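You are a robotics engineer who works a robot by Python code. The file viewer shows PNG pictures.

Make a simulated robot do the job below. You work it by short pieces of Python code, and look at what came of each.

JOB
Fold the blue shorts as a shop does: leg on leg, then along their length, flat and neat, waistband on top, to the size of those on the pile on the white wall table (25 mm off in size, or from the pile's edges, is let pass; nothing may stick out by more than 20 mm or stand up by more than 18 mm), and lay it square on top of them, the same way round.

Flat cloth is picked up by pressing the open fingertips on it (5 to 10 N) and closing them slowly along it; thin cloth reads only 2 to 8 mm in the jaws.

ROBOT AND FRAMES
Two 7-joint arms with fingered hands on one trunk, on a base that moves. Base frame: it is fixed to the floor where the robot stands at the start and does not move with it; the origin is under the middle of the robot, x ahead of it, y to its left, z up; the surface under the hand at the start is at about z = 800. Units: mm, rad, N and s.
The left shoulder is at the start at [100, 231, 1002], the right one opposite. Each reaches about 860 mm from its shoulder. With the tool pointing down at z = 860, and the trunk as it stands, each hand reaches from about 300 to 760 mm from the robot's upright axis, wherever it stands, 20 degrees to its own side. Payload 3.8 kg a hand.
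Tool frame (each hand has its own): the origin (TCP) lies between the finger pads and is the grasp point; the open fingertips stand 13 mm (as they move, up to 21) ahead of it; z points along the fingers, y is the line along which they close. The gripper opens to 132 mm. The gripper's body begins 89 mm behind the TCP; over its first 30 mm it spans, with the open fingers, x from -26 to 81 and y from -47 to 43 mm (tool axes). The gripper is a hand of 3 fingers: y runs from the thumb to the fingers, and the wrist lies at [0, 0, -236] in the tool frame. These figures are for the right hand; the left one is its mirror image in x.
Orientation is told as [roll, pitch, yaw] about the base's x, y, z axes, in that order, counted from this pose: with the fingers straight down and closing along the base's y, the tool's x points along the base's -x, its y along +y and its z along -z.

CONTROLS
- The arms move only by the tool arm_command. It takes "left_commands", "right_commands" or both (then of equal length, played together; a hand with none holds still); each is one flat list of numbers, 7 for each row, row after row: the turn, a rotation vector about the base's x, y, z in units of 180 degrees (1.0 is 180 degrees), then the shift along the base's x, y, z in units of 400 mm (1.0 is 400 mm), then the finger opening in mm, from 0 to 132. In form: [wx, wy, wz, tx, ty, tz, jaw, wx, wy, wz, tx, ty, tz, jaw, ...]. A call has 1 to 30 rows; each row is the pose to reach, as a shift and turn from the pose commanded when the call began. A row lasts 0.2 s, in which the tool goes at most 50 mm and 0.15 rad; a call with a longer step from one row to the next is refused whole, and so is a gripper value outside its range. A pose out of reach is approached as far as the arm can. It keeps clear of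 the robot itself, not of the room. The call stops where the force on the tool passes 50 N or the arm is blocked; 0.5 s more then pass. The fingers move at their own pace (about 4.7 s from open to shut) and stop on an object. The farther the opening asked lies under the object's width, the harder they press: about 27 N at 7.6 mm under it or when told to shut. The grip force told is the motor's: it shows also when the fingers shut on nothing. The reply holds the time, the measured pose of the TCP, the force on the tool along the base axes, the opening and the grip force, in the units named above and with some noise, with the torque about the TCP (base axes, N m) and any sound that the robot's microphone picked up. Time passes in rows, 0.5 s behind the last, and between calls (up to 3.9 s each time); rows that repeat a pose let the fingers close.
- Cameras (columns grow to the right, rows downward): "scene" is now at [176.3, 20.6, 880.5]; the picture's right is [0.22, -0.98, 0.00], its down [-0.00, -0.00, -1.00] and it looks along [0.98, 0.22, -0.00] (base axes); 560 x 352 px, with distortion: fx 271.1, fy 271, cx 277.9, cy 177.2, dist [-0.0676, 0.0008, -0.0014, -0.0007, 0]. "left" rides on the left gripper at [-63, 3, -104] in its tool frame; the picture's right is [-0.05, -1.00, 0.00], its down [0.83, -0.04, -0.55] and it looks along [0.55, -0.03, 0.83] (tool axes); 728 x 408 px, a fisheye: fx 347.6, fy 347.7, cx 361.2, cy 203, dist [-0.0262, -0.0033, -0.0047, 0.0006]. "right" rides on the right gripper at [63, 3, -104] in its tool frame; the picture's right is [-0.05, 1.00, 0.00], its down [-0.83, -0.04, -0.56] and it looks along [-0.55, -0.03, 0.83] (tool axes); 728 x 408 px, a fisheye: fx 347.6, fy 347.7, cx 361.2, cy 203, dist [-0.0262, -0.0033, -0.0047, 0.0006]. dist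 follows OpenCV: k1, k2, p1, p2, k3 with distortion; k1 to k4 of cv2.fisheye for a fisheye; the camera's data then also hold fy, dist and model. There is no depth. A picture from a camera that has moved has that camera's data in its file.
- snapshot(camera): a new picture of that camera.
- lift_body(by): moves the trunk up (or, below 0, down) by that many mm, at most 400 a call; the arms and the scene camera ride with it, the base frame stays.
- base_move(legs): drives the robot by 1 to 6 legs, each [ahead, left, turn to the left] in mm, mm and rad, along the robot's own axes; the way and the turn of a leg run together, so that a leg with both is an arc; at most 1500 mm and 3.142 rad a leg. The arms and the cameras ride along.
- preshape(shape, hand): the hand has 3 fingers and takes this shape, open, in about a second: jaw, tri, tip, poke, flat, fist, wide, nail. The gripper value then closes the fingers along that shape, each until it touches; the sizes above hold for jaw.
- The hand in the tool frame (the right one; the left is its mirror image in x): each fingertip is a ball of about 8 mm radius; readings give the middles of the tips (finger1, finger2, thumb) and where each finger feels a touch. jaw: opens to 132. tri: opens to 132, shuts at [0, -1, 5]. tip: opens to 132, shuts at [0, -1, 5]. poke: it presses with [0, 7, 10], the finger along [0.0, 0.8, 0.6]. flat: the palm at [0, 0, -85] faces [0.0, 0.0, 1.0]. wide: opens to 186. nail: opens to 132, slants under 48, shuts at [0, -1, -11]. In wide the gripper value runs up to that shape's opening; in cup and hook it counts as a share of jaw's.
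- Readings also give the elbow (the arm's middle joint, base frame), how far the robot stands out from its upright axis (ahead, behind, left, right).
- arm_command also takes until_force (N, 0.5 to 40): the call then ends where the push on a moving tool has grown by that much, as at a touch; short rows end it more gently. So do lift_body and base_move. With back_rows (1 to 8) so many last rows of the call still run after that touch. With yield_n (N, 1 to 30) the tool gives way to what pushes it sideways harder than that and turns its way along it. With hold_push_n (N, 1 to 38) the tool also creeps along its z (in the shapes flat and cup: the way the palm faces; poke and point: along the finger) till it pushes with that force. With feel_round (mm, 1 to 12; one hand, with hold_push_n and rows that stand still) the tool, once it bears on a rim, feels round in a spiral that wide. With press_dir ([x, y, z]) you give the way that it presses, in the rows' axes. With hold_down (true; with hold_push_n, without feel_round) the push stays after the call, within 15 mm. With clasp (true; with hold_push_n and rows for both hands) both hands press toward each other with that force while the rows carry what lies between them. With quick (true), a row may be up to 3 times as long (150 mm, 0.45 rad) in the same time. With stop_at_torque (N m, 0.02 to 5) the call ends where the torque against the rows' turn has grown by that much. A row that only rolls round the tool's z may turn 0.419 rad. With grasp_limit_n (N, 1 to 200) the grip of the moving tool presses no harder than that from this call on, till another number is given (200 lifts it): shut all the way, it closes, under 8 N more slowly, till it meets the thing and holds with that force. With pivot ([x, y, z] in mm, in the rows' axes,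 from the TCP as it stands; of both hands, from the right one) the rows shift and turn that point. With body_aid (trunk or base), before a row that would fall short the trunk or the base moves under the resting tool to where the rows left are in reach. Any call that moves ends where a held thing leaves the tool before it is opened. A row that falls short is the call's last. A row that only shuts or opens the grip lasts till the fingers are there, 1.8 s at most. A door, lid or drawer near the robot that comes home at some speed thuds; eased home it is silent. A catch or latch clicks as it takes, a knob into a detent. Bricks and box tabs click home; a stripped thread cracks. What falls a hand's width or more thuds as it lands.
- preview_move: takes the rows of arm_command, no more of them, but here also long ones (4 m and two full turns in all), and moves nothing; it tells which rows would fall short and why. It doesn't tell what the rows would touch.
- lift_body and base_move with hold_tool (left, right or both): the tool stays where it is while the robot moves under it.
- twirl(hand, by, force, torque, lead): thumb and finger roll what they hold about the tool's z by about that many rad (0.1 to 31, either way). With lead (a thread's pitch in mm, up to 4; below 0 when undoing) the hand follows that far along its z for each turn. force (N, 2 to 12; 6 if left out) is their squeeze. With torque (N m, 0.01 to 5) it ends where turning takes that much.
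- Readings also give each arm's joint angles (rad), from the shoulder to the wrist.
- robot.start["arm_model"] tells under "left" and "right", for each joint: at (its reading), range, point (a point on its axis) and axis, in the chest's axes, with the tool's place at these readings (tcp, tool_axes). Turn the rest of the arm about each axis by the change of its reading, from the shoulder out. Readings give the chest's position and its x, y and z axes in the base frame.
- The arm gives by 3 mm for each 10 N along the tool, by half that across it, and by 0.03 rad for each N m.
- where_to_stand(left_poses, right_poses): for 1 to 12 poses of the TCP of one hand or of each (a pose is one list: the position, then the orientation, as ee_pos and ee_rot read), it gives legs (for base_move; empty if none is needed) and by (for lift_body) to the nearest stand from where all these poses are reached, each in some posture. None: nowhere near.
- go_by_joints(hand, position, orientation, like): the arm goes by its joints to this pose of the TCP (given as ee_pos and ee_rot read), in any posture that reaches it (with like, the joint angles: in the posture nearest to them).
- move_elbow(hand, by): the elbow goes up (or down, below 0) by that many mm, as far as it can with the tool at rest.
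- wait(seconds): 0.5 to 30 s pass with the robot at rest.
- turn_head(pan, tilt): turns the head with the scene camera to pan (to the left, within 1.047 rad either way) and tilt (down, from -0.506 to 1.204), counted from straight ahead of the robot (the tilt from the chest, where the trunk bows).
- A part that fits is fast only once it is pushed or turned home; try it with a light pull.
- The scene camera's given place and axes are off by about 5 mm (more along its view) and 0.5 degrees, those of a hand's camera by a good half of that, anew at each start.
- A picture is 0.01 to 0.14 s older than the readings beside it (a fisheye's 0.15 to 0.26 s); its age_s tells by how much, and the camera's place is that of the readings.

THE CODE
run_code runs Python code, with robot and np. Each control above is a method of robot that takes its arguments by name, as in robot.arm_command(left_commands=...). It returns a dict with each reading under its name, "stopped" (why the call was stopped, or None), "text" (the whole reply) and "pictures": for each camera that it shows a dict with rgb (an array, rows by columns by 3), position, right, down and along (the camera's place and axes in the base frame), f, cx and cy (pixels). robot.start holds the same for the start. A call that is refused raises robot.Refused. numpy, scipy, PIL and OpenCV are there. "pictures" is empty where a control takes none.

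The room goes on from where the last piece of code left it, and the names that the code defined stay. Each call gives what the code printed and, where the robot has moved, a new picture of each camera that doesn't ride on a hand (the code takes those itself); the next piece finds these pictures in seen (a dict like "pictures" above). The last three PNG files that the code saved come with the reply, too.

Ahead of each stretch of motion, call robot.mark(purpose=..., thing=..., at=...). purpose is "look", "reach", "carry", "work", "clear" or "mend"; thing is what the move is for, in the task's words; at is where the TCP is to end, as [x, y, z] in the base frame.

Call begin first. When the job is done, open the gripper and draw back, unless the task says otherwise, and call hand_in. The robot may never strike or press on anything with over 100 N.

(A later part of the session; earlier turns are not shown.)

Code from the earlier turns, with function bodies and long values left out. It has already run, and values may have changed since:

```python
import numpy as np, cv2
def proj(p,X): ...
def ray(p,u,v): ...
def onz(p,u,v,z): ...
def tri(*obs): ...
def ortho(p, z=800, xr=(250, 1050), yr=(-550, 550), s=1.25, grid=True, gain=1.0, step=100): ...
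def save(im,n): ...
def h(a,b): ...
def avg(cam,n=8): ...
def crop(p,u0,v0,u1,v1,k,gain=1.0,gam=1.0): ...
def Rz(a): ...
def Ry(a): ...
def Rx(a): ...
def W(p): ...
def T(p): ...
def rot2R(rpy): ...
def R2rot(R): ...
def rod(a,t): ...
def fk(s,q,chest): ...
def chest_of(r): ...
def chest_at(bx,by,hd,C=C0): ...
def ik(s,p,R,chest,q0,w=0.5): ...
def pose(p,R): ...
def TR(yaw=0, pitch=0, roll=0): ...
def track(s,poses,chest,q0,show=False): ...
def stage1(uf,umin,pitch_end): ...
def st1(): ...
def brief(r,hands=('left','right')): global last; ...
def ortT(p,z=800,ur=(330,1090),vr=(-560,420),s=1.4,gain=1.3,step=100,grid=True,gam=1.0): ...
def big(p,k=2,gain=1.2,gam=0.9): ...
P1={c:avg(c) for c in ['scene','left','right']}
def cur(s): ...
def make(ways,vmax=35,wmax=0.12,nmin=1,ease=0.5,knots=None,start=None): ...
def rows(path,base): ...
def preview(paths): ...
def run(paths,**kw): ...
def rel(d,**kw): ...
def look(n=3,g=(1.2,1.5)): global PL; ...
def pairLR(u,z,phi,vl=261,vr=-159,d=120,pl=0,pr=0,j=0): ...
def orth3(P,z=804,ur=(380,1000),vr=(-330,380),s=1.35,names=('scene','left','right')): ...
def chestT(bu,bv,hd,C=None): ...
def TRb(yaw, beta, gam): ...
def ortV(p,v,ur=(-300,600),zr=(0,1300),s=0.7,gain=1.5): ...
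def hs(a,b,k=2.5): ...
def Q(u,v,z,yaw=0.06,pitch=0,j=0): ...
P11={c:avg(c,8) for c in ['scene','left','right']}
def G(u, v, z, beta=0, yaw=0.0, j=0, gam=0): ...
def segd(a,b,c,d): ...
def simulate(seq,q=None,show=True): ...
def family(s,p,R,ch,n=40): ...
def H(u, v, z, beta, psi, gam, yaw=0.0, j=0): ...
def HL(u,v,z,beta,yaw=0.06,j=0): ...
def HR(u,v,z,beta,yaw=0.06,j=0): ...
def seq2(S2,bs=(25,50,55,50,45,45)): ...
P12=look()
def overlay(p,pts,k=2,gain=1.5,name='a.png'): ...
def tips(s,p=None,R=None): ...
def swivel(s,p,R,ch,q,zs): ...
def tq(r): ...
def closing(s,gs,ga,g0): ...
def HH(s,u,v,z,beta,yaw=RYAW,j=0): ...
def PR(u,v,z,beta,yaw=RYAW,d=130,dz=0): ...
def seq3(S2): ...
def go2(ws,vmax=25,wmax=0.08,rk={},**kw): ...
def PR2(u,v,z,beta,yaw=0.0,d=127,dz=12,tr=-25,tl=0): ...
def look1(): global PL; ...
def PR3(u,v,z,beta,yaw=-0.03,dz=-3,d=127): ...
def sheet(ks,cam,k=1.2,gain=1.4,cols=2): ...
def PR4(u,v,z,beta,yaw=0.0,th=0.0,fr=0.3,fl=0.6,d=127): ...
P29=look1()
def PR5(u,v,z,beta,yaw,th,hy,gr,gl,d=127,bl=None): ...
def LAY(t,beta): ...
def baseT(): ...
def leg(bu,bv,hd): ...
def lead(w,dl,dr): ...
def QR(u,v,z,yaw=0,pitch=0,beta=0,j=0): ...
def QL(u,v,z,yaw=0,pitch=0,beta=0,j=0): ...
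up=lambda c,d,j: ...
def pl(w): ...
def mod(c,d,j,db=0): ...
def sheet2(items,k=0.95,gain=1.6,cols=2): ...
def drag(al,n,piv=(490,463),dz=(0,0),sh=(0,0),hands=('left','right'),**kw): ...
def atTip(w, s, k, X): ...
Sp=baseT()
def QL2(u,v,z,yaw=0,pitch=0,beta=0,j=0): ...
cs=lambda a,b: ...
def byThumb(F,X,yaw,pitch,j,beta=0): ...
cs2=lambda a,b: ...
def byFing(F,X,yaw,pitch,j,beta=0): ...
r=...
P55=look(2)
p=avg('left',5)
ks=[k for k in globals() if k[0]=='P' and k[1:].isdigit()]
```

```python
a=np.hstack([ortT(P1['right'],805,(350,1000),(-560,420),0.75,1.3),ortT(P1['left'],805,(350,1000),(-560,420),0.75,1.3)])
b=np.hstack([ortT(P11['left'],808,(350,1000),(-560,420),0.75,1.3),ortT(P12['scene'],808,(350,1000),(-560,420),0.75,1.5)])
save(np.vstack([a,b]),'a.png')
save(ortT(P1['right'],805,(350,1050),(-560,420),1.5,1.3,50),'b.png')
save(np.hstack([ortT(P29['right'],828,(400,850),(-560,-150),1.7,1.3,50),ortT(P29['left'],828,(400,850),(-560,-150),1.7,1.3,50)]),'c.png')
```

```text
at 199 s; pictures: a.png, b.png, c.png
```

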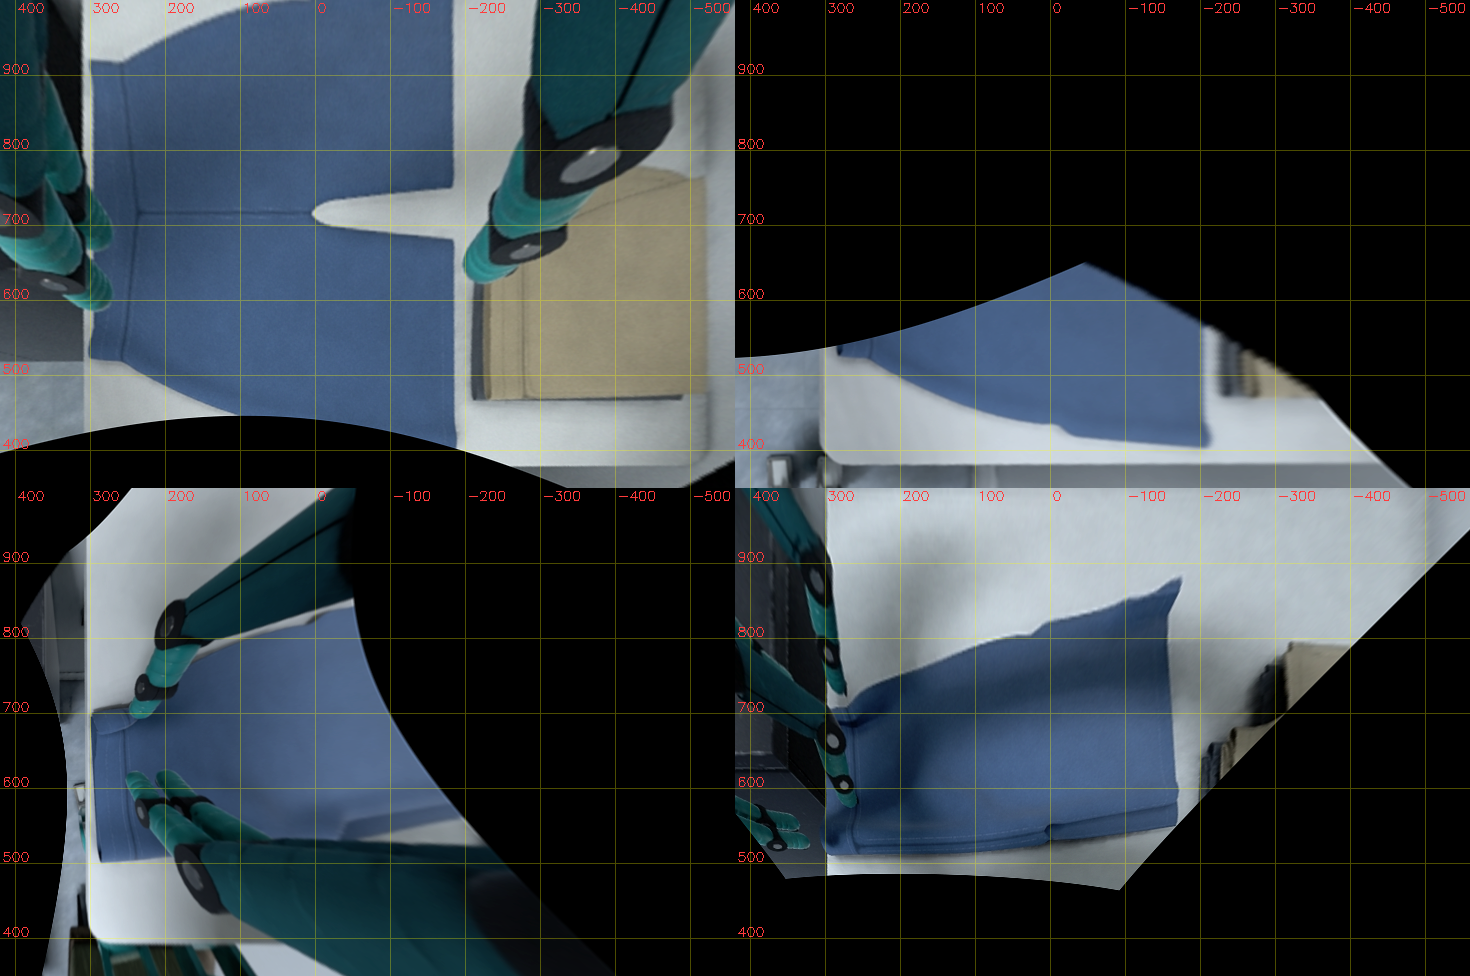

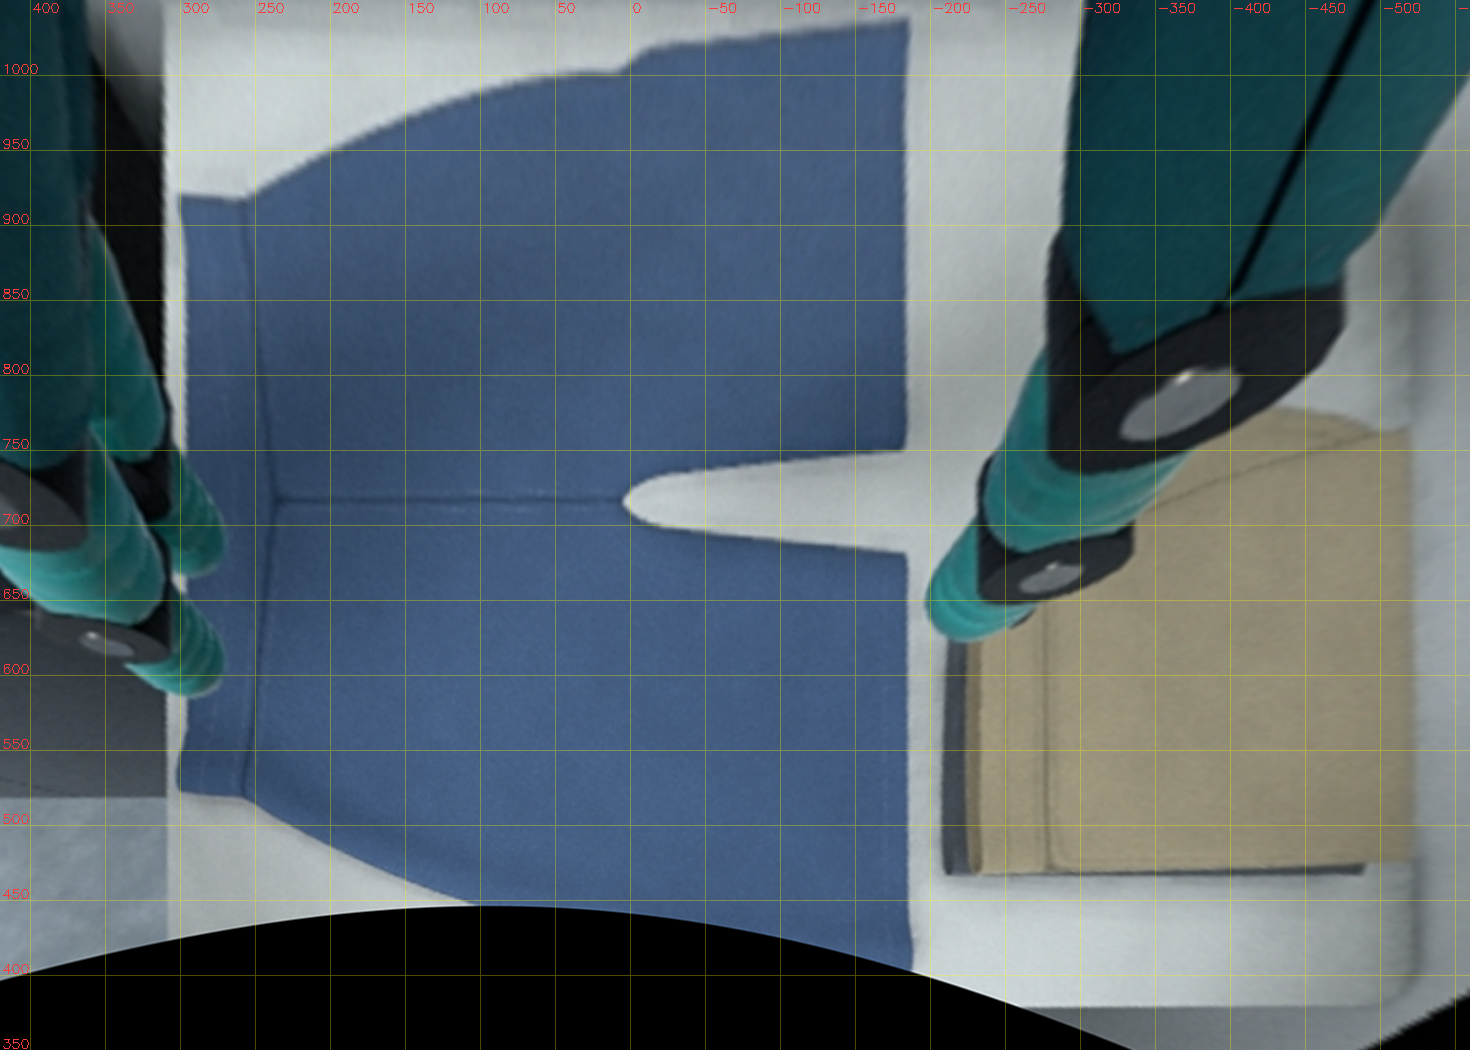

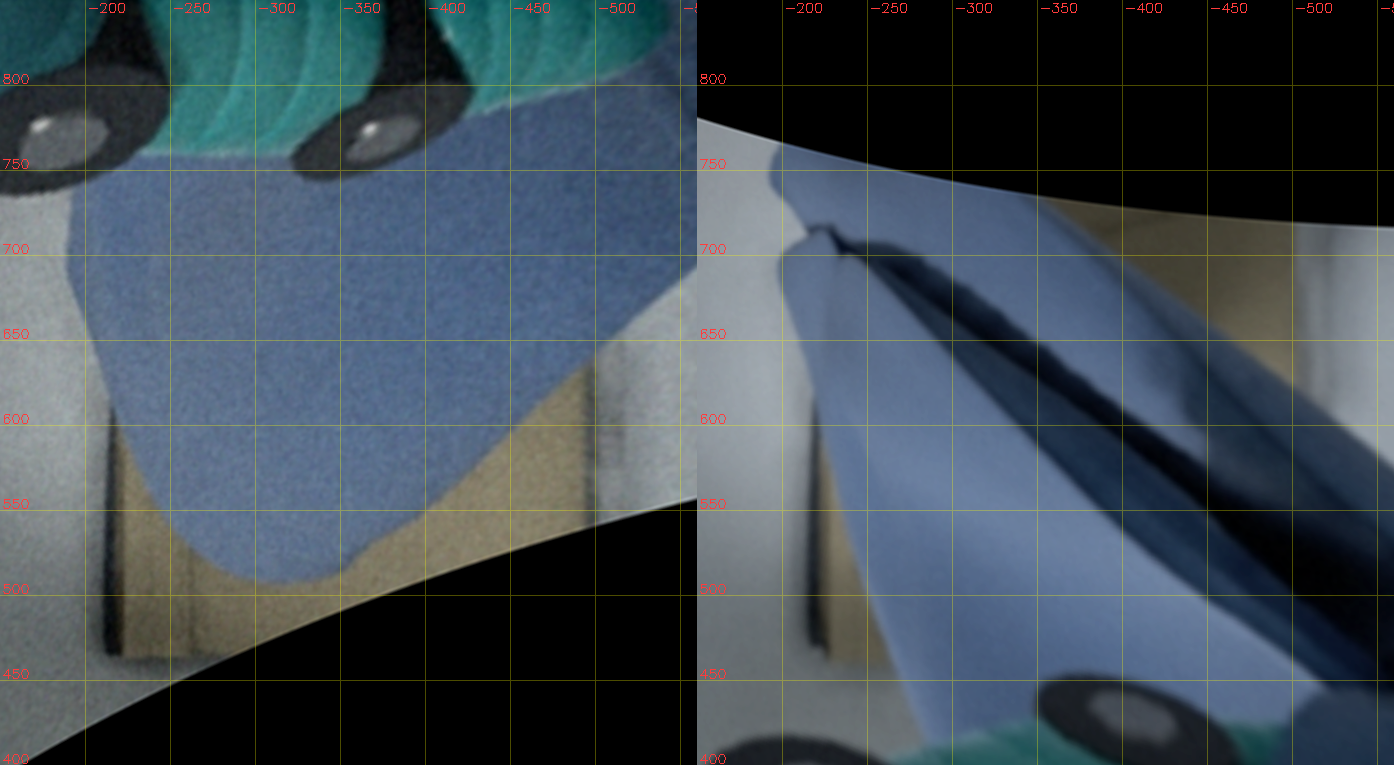

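```python
p=P55['left']
for nm,(x,y) in [('low notch start',(800,738)),('low notch end',(777,690)),('up notch end',(793,690)),('up notch start',(803,745)),('edge',(792,810))]:
    print(nm,[T(onz(p,*h(x,y),z)).round().tolist() for z in (805,812)])
print(Sp, baseT())
Sp=tuple(baseT()) if np.ndim(Sp)==1 and len(Sp)==3 else Sp
print(robot.start['arm_model']['right'].keys() if isinstance(robot.start['arm_model']['right'],dict) else '')
print([j['range'] for j in robot.start['arm_model']['right']['joints']] if 'joints' in robot.start['arm_model']['right'] else robot.start['arm_model']['right'])
S1=(175,10,-0.92)
yw=-0.1
seq=[(Sp,G(715,15,900,0,yw),G(505,38,900,0,yw)),
     (Sp,G(715,15,818,0,yw),G(505,38,818,0,yw)),
     (Sp,G(715,-60,1110,0,0),G(500,-60,1110,0,0)),
     (S1,G(715,-200,1110,0,0),G(500,-200,1110,0,0)),
     (S1,G(715,-330,1000,10,0),G(500,-330,1000,10,0)),
     (S1,G(715,-430,900,20,0),G(500,-430,900,20,0)),
     (S1,G(715,-465,850,20,0),G(500,-465,850,20,0))]
print(simulate(seq))
```

```text
low notch start [[729.0, 7.0, 805.0], [731.0, 0.0, 812.0]]
low notch end [[740.0, -18.0, 805.0], [741.0, -24.0, 812.0]]
up notch end [[735.0, -18.0, 805.0], [736.0, -24.0, 812.0]]
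up notch start [[728.0, 11.0, 805.0], [729.0, 4.0, 812.0]]
edge [[728.0, 52.0, 805.0], [729.0, 43.0, 812.0]]
(np.float64(150.9652500516338), np.float64(136.54623128027993), -0.54) (np.float64(150.9652500516338), np.float64(136.54623128027993), -0.54)
dict_keys(['at', 'range', 'point', 'axis', 'slides', 'tcp', 'tool_axes'])
{'at': [2.87473, 1.02608, -1.58581, 1.3453, -0.92572, 1.9251, 2.56511], 'range': [[-1.15192, 2.96706], [-0.40143, 2.56563], [-2.56563, 2.56563], [0.03491, 2.51327], [-2.86234, 2.86234], [-2.00713, 2.00713], [-3.00197, 3.00197]], 'point': [[20.0, -173.9, 0.0], [25.4, -231.1, 38.3], [44.5, -271.8, 123.9], [94.6, -340.2, 335.1], [120.8, -283.5, 412.9], [167.1, -124.6, 529.3], [197.7, -124.3, 483.6]], 'axis': [[0.0, -0.9553, 0.2955], [0.9646, -0.0779, -0.2519], [0.1972, -0.4212, 0.8853], [-0.9619, 0.0914, 0.2577], [0.2288, 0.7853, 0.5753], [-0.698, 0.5442, -0.4654], [0.557, 0.0043, -0.8305]], 'slides': [False, False, False, False, False, False, False], 'tcp': [298.7, -123.6, 333.0], 'tool_axes': [[-0.8305, -0.0011, -0.557], [-0.0033, 1.0, 0.0029], [0.557, 0.0043, -0.8305]]}
[150.97, 136.55, -0.54] [505.  38. 900.] err 0 0 L [1.7, 0.9, -1.6, 1.4, -1.4, 1.3, -0.3] R [2.3, 0.3, -2.0, 1.7, -1.0, 0.9, 2.7] elbR [ 358. -148. 1319.] elbL [ 634.  293. 1210.] dd 196
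[150.97, 136.55, -0.54] [505.  38. 818.] err 0 0 L [1.6, 0.8, -1.6, 1.4, -1.5, 1.2, -0.3] R [2.2, 0.2, -2.1, 1.6, -1.1, 0.7, 2.7] elbR [ 380. -132. 1266.] elbL [ 634.  280. 1166.] dd 197
[150.97, 136.55, -0.54] [ 500.  -60. 1110.] err 0 0 L [2.1, 0.7, -1.5, 1.0, -1.2, 1.7, -0.3] R [2.5, 0.7, -1.8, 1.7, -0.8, 1.3, 2.3] elbR [ 261. -230. 1405.] elbL [ 595.  210. 1297.] dd 197
[175.0, 10.0, -0.92] [ 500. -200. 1110.] err 0 0 L [2.0, 1.3, -1.5, 1.6, -1.2, 1.7, 0.0] R [2.5, 0.4, -1.7, 1.4, -0.8, 1.4, 2.0] elbR [ 226. -312. 1388.] elbL [ 690.   95. 1305.] dd 214
[175.0, 10.0, -0.92] [ 500. -330. 1000.] err 0 0 L [1.8, 1.1, -1.5, 1.3, -1.3, 1.3, 0.0] R [2.3, 0.4, -1.9, 1.5, -1.1, 1.2, 2.0] elbR [ 229. -354. 1342.] elbL [ 688.    8. 1250.] dd 214
[175.0, 10.0, -0.92] [ 500. -430.  900.] err 0 0 L [1.7, 0.8, -1.5, 1.0, -1.4, 1.0, -0.1] R [2.2, 0.3, -2.1, 1.4, -1.3, 1.0, 2.0] elbR [ 248. -370. 1282.] elbL [ 662.  -60. 1178.] dd 212
[175.0, 10.0, -0.92] [ 500. -465.  850.] err 0 0 L [1.6, 0.5, -1.5, 0.6, -1.3, 1.0, -0.3] R [2.0, 0.3, -2.1, 1.2, -1.4, 1.0, 1.9] elbR [ 252. -381. 1240.] elbL [ 619. -108. 1136.] dd 204
{'e': np.float64(0.001624253930317114), 'ev': np.float64(-381.1488534390094), 'q6': np.float64(1.3630035240851244), 'dd': np.float64(196.22543966407957)}
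at 199 s; pictures: none, as the robot has not moved
```

```python
robot.mark(purpose="work",thing="turned-up hem corner of the blue shorts (smooth it flat)",at=W([766,-165,826]).tolist())
w1=byThumb(QL,[700,-163,850],0,-8,60,12)
w2=byThumb(QL,[701,-164,824],0,-8,60,12)
w3=byThumb(QL,[714,-165,821],0,-8,60,12)
w4=byThumb(QL,[727,-166,820],0,-8,60,12)
pa=make({'left':[w1,w2,w3,w4]},vmax=14,wmax=0.06,knots=[0,3,6,8,10])
preview(pa); r=run(pa); tq(r)
P56=look(2)
```

```text
11 rows; every row is in reach
left fingertips at the last pose, as now bent (base frame): [[819.0, -72.0, 833.0], [816.0, -49.0, 827.0], [742.0, -72.0, 821.0]]
t 201.1 stopped None
  left T [ 764.4 -163.9  829.5] z_ax [0.14, -0.21, -0.97] y_ax [0.99, 0.03, 0.14] F [ 0.1  0.3 -0.6] gap 59.6 grip 0.0 elb [ 575.6  131.6 1125.9]
     q [1.64, 0.35, -1.49, 0.59, -1.5, 1.08, -2.01] tips [[-11.8, 38.1, 6.3], [11.8, 38.5, 6.0], [-0.6, -38.8, 4.0]]
  right T [485.   37.4 840.1] z_ax [0.08, -0.01, -1.0] y_ax [-1.0, 0.05, -0.08] F [ 1.   0.2 -0.6] gap 2.0 grip 11.9 elb [ 371.3 -170.8 1267.1]
     q [2.14, 0.26, -1.94, 1.8, -1.47, 0.84, 1.4] tips [[11.7, 6.8, 4.7], [-12.0, 7.1, 4.8], [0.3, -5.6, 1.8]]
  base T [151.  136.5] -0.54 chest [ 151.8  132.  1165.7] pitch 0.22 out [740.0, 280.0, 310.0, 310.0] trunk [-461.0, 21.0]
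   ["left joints allow a turn about the tool's z of: [0.873, -5.061]"]
left tool F [0.4 0.1 0.5] tool M (Ncm) [ 4.6 -5.1  3.4] tip bottoms z [823.1, 818.5, 812.4]
right tool F [-0.2 -1.   0.7] tool M (Ncm) [-11.    0.2  -0. ] tip bottoms z [826.9, 826.7, 830.8]
at 201 s; pictures: scene, a.png, b.png, c.png
```

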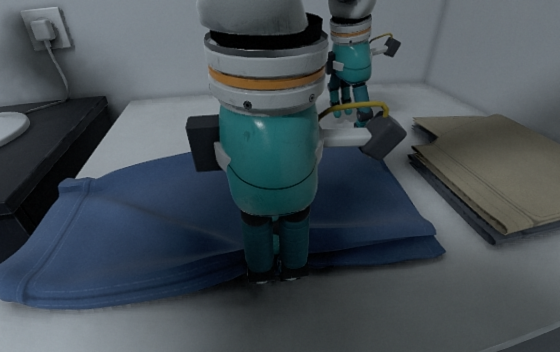

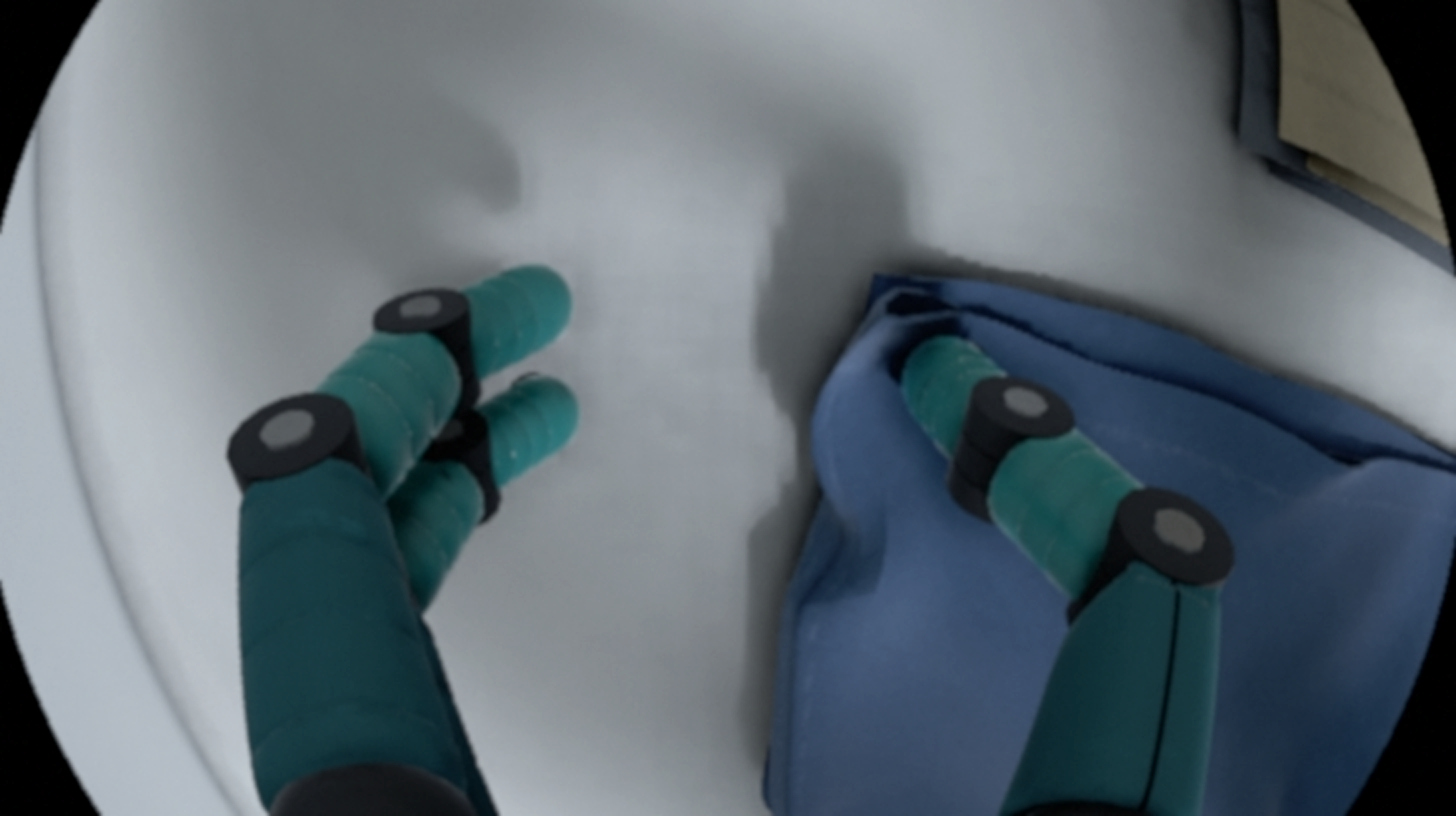

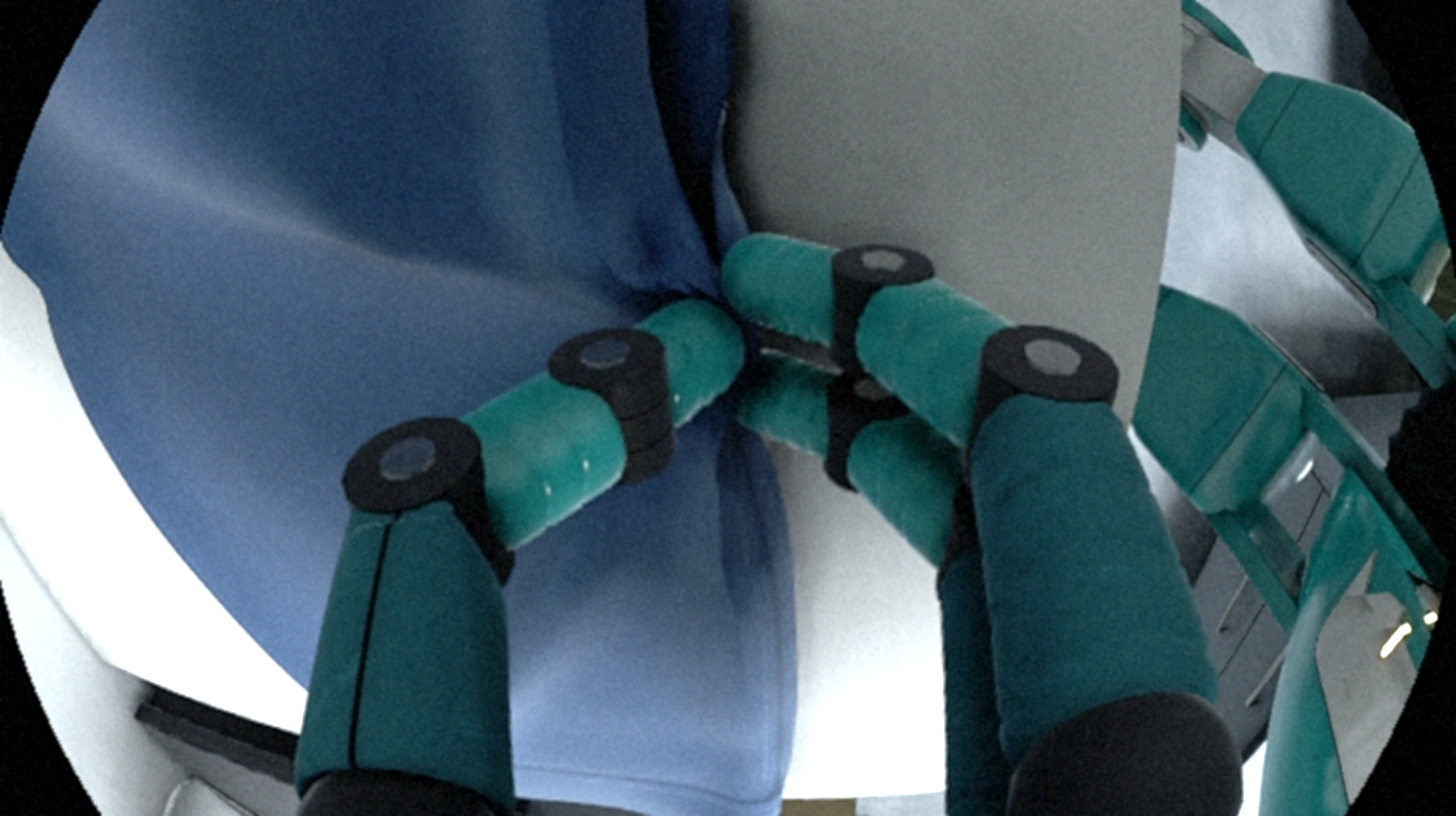

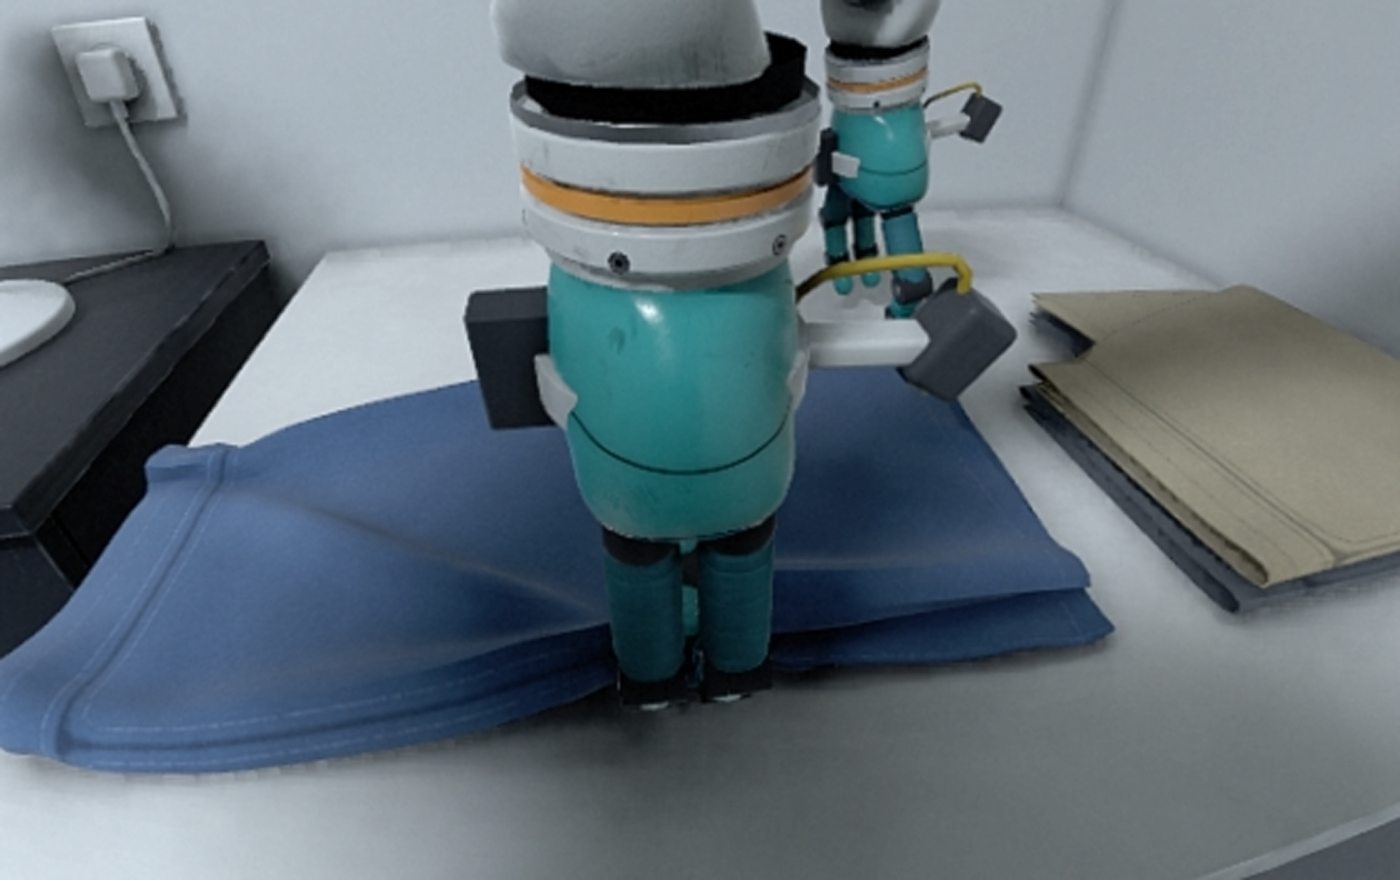

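```python
r=rel({'left':[(1,0,-2,60),(2,0,-4,60),(3,0,-6,60),(3,0,-8,60),(3,0,-10,60),(3,0,-12,60)]},until_force=9)
tq(r)
P57a=robot.snapshot(camera='left')['pictures']['left']
r=rel({'left':[(0,0,8,60),(2,5,22,60),(4,12,34,60)]})
tq(r)
P57=look(2)
save(big(P57a,2,1.3),'b.png')
```

```text
t 203.0 stopped stopped in row 6 (left hand): the force on the tool changed by as much as was asked; the commanded pose now lies on the row's line, as far along as the tool got
  left T [ 767.  -164.2  824.1] z_ax [0.13, -0.21, -0.97] y_ax [0.99, 0.03, 0.13] F [-1.   0.2  1.9] gap 60.0 grip 0.1 elb [ 569.7  125.4 1120. ]
     q [1.63, 0.32, -1.47, 0.52, -1.49, 1.08, -2.06] tips [[-11.8, 38.1, 6.3], [11.8, 38.5, 6.0], [-0.6, -38.8, 4.0]]
  right T [484.8  37.6 840.1] z_ax [0.08, -0.01, -1.0] y_ax [-1.0, 0.05, -0.08] F [ 0.7  0.1 -0.4] gap 2.4 grip 12.2 elb [ 371.3 -170.8 1267.1]
     q [2.14, 0.26, -1.94, 1.8, -1.47, 0.84, 1.4] tips [[11.7, 6.8, 4.7], [-12.0, 7.1, 4.8], [0.3, -5.6, 1.8]]
  base T [151.  136.5] -0.54 chest [ 151.5  132.1 1165.6] pitch 0.22 out [740.0, 280.0, 310.0, 310.0] trunk [-461.0, 21.0]
   ["left joints allow a turn about the tool's z of: [0.873, -5.061]", "stopped in row 6 (left hand): the force on the tool changed by as much as was asked; the commanded pose now lies on the row's line, as far along as the tool got"]
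left tool F [-0.2 -0.7 -2. ] tool M (Ncm) [ 7.8 -0.4  2.3] tip bottoms z [817.4, 812.7, 807.4]
right tool F [-0.1 -0.7  0.5] tool M (Ncm) [-3.1  0.9  0.9] tip bottoms z [826.9, 826.7, 830.8]
t 204.1 stopped None
  left T [ 772.  -152.5  857.4] z_ax [0.14, -0.21, -0.97] y_ax [0.99, 0.03, 0.14] F [ 0.3  0.3 -0.4] gap 59.6 grip 0.0 elb [ 590.   150.9 1143.9]
     q [1.67, 0.44, -1.48, 0.71, -1.5, 1.11, -1.98] tips [[-11.8, 38.1, 6.3], [11.8, 38.5, 6.0], [-0.6, -38.8, 4.0]]
  right T [485.1  37.3 840.2] z_ax [0.08, -0.01, -1.0] y_ax [-1.0, 0.05, -0.08] F [ 0.7  0.3 -0.4] gap 2.4 grip 11.3 elb [ 371.3 -170.8 1267.1]
     q [2.14, 0.26, -1.94, 1.8, -1.47, 0.84, 1.4] tips [[11.7, 6.8, 4.7], [-12.0, 7.1, 4.8], [0.3, -5.6, 1.8]]
  base T [151.  136.5] -0.54 chest [ 151.8  131.9 1165.7] pitch 0.221 out [740.0, 280.0, 320.0, 310.0] trunk [-461.0, 21.0]
   ["left joints allow a turn about the tool's z of: [0.873, -4.887]"]
left tool F [0.3 0.3 0.4] tool M (Ncm) [ 4.  -6.4  4.4] tip bottoms z [851.0, 846.3, 840.4]
right tool F [-0.3 -0.7  0.5] tool M (Ncm) [-6.3  3.6  0.7] tip bottoms z [827.0, 826.8, 830.9]
at 204 s; pictures: scene, a.png, c.png, b.png
```

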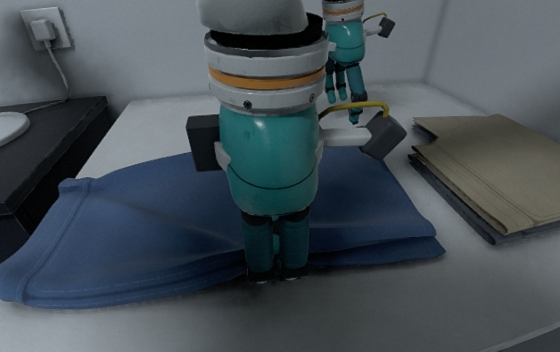

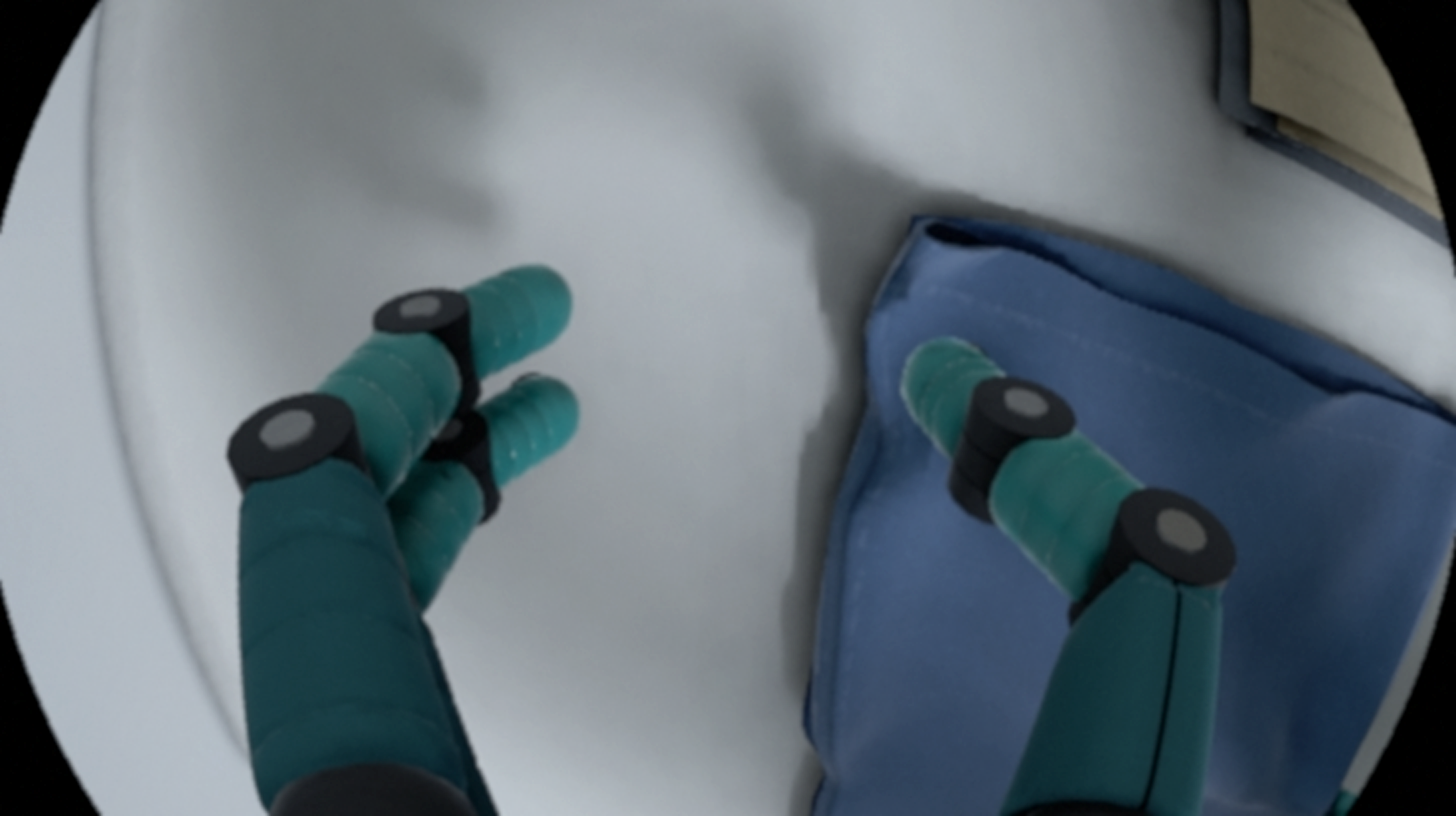

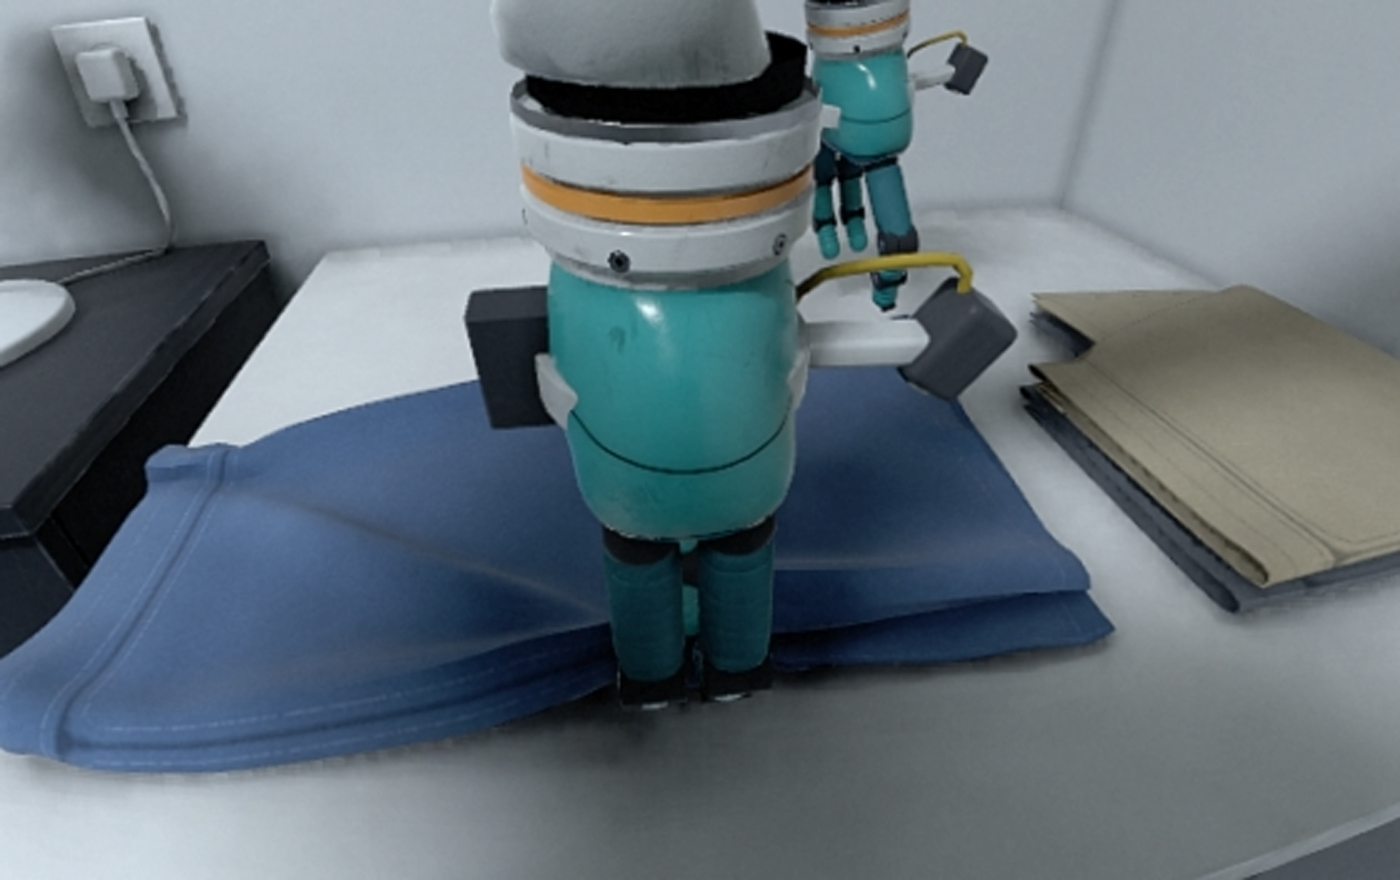

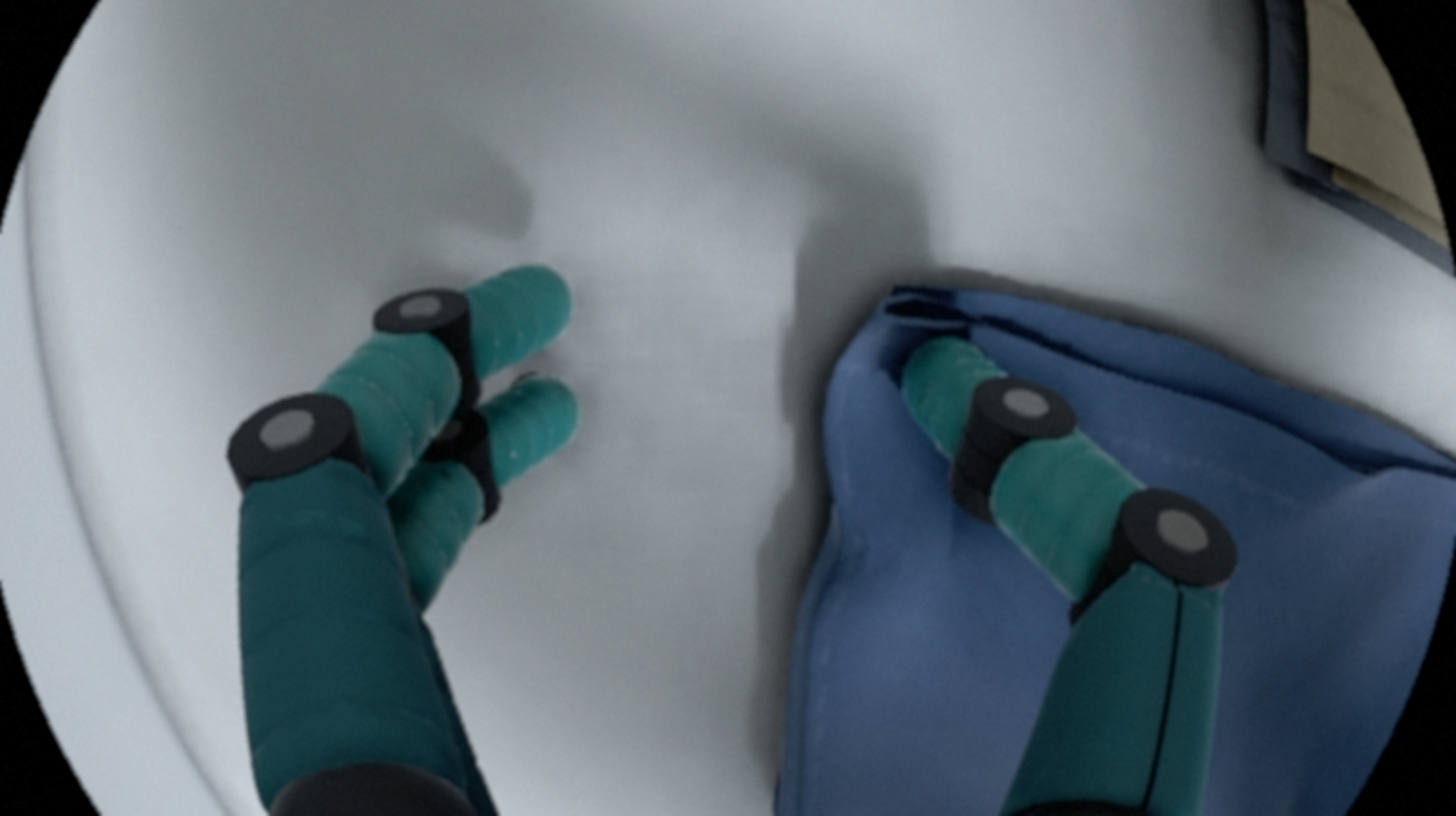

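```python
robot.mark(purpose="clear",thing="crotch seam of the blue shorts",at=W([462,37,860]).tolist())
r=rel({'right':[(-3,0,-8,0),(-6,0,-14,0),(-10,0,-15,10),(-13,0,-15,16),(-16,0,-15,22),(-19,0,-14,28),(-23,0,-8,34),(-26,0,6,40),(-24,0,24,46)]})
robot.mark(purpose="reach",thing="fold line of the blue shorts",at=W([505,38,915]).tolist())
yw=-0.1
ws=[(QL(760,-100,905,0.5,-4,8,60),QR(478,37,895,-0.45,-3,0,52)),(G(712,18,915,0,yw,60),G(505,38,915,0,yw,60))]
r=go2(ws,vmax=30,wmax=0.12)
P58=look(3)
```

```text
t 207.1 stopped None
  left T [ 771.7 -152.4  857.1] z_ax [0.14, -0.21, -0.97] y_ax [0.99, 0.03, 0.13] F [ 0.2  0.2 -0.7] gap 59.6 grip 0.1 elb [ 590.   150.9 1143.9]
     q [1.67, 0.44, -1.48, 0.71, -1.5, 1.11, -1.98] tips [[-11.8, 38.1, 6.3], [11.8, 38.5, 6.0], [-0.6, -38.8, 4.0]]
  right T [460.7  38.3 864.2] z_ax [0.08, -0.01, -1.0] y_ax [-1.0, 0.05, -0.08] F [ 0.3  0.1 -0.2] gap 45.6 grip 0.1 elb [ 362.6 -176.8 1290. ]
     q [2.19, 0.31, -1.91, 1.92, -1.48, 0.85, 1.48] tips [[12.4, 31.3, 4.6], [-11.6, 30.3, 5.3], [0.1, -31.7, 4.3]]
  base T [151.  136.5] -0.54 chest [ 151.7  132.  1165.7] pitch 0.22 out [740.0, 280.0, 320.0, 310.0] trunk [-461.0, 21.0]
   ["right joints allow a turn about the tool's z of: [1.571, -4.363]"]
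t 211.2 stopped None
  left T [712.   18.3 915.2] z_ax [-0.01, 0.0, -1.0] y_ax [0.1, 1.0, 0.0] F [ 0.2  0.1 -0.5] gap 59.6 grip 0.0 elb [ 633.4  298.4 1214. ]
     q [1.74, 0.97, -1.54, 1.48, -1.41, 1.35, -0.28] tips [[-11.8, 38.1, 6.3], [11.8, 38.5, 6.0], [-0.6, -38.8, 4.0]]
  right T [504.9  37.8 914.7] z_ax [-0.0, -0.0, -1.0] y_ax [0.1, 0.99, -0.0] F [-0.  -0.1  0. ] gap 60.0 grip 0.0 elb [ 353.9 -149.2 1328.1]
     q [2.33, 0.28, -1.95, 1.68, -1.01, 0.89, 2.67] tips [[12.6, 38.5, 6.0], [-11.4, 38.0, 5.5], [-0.5, -38.9, 4.2]]
  base T [151.  136.5] -0.54 chest [ 151.8  132.  1165.7] pitch 0.221 out [620.0, 280.0, 470.0, 310.0] trunk [-461.0, 21.0]
   ["left joints allow a turn about the tool's z of: [2.618, -3.316]", "right joints allow a turn about the tool's z of: [1.396, -5.76]"]
at 211 s; pictures: scene, a.png, b.png, c.png
```

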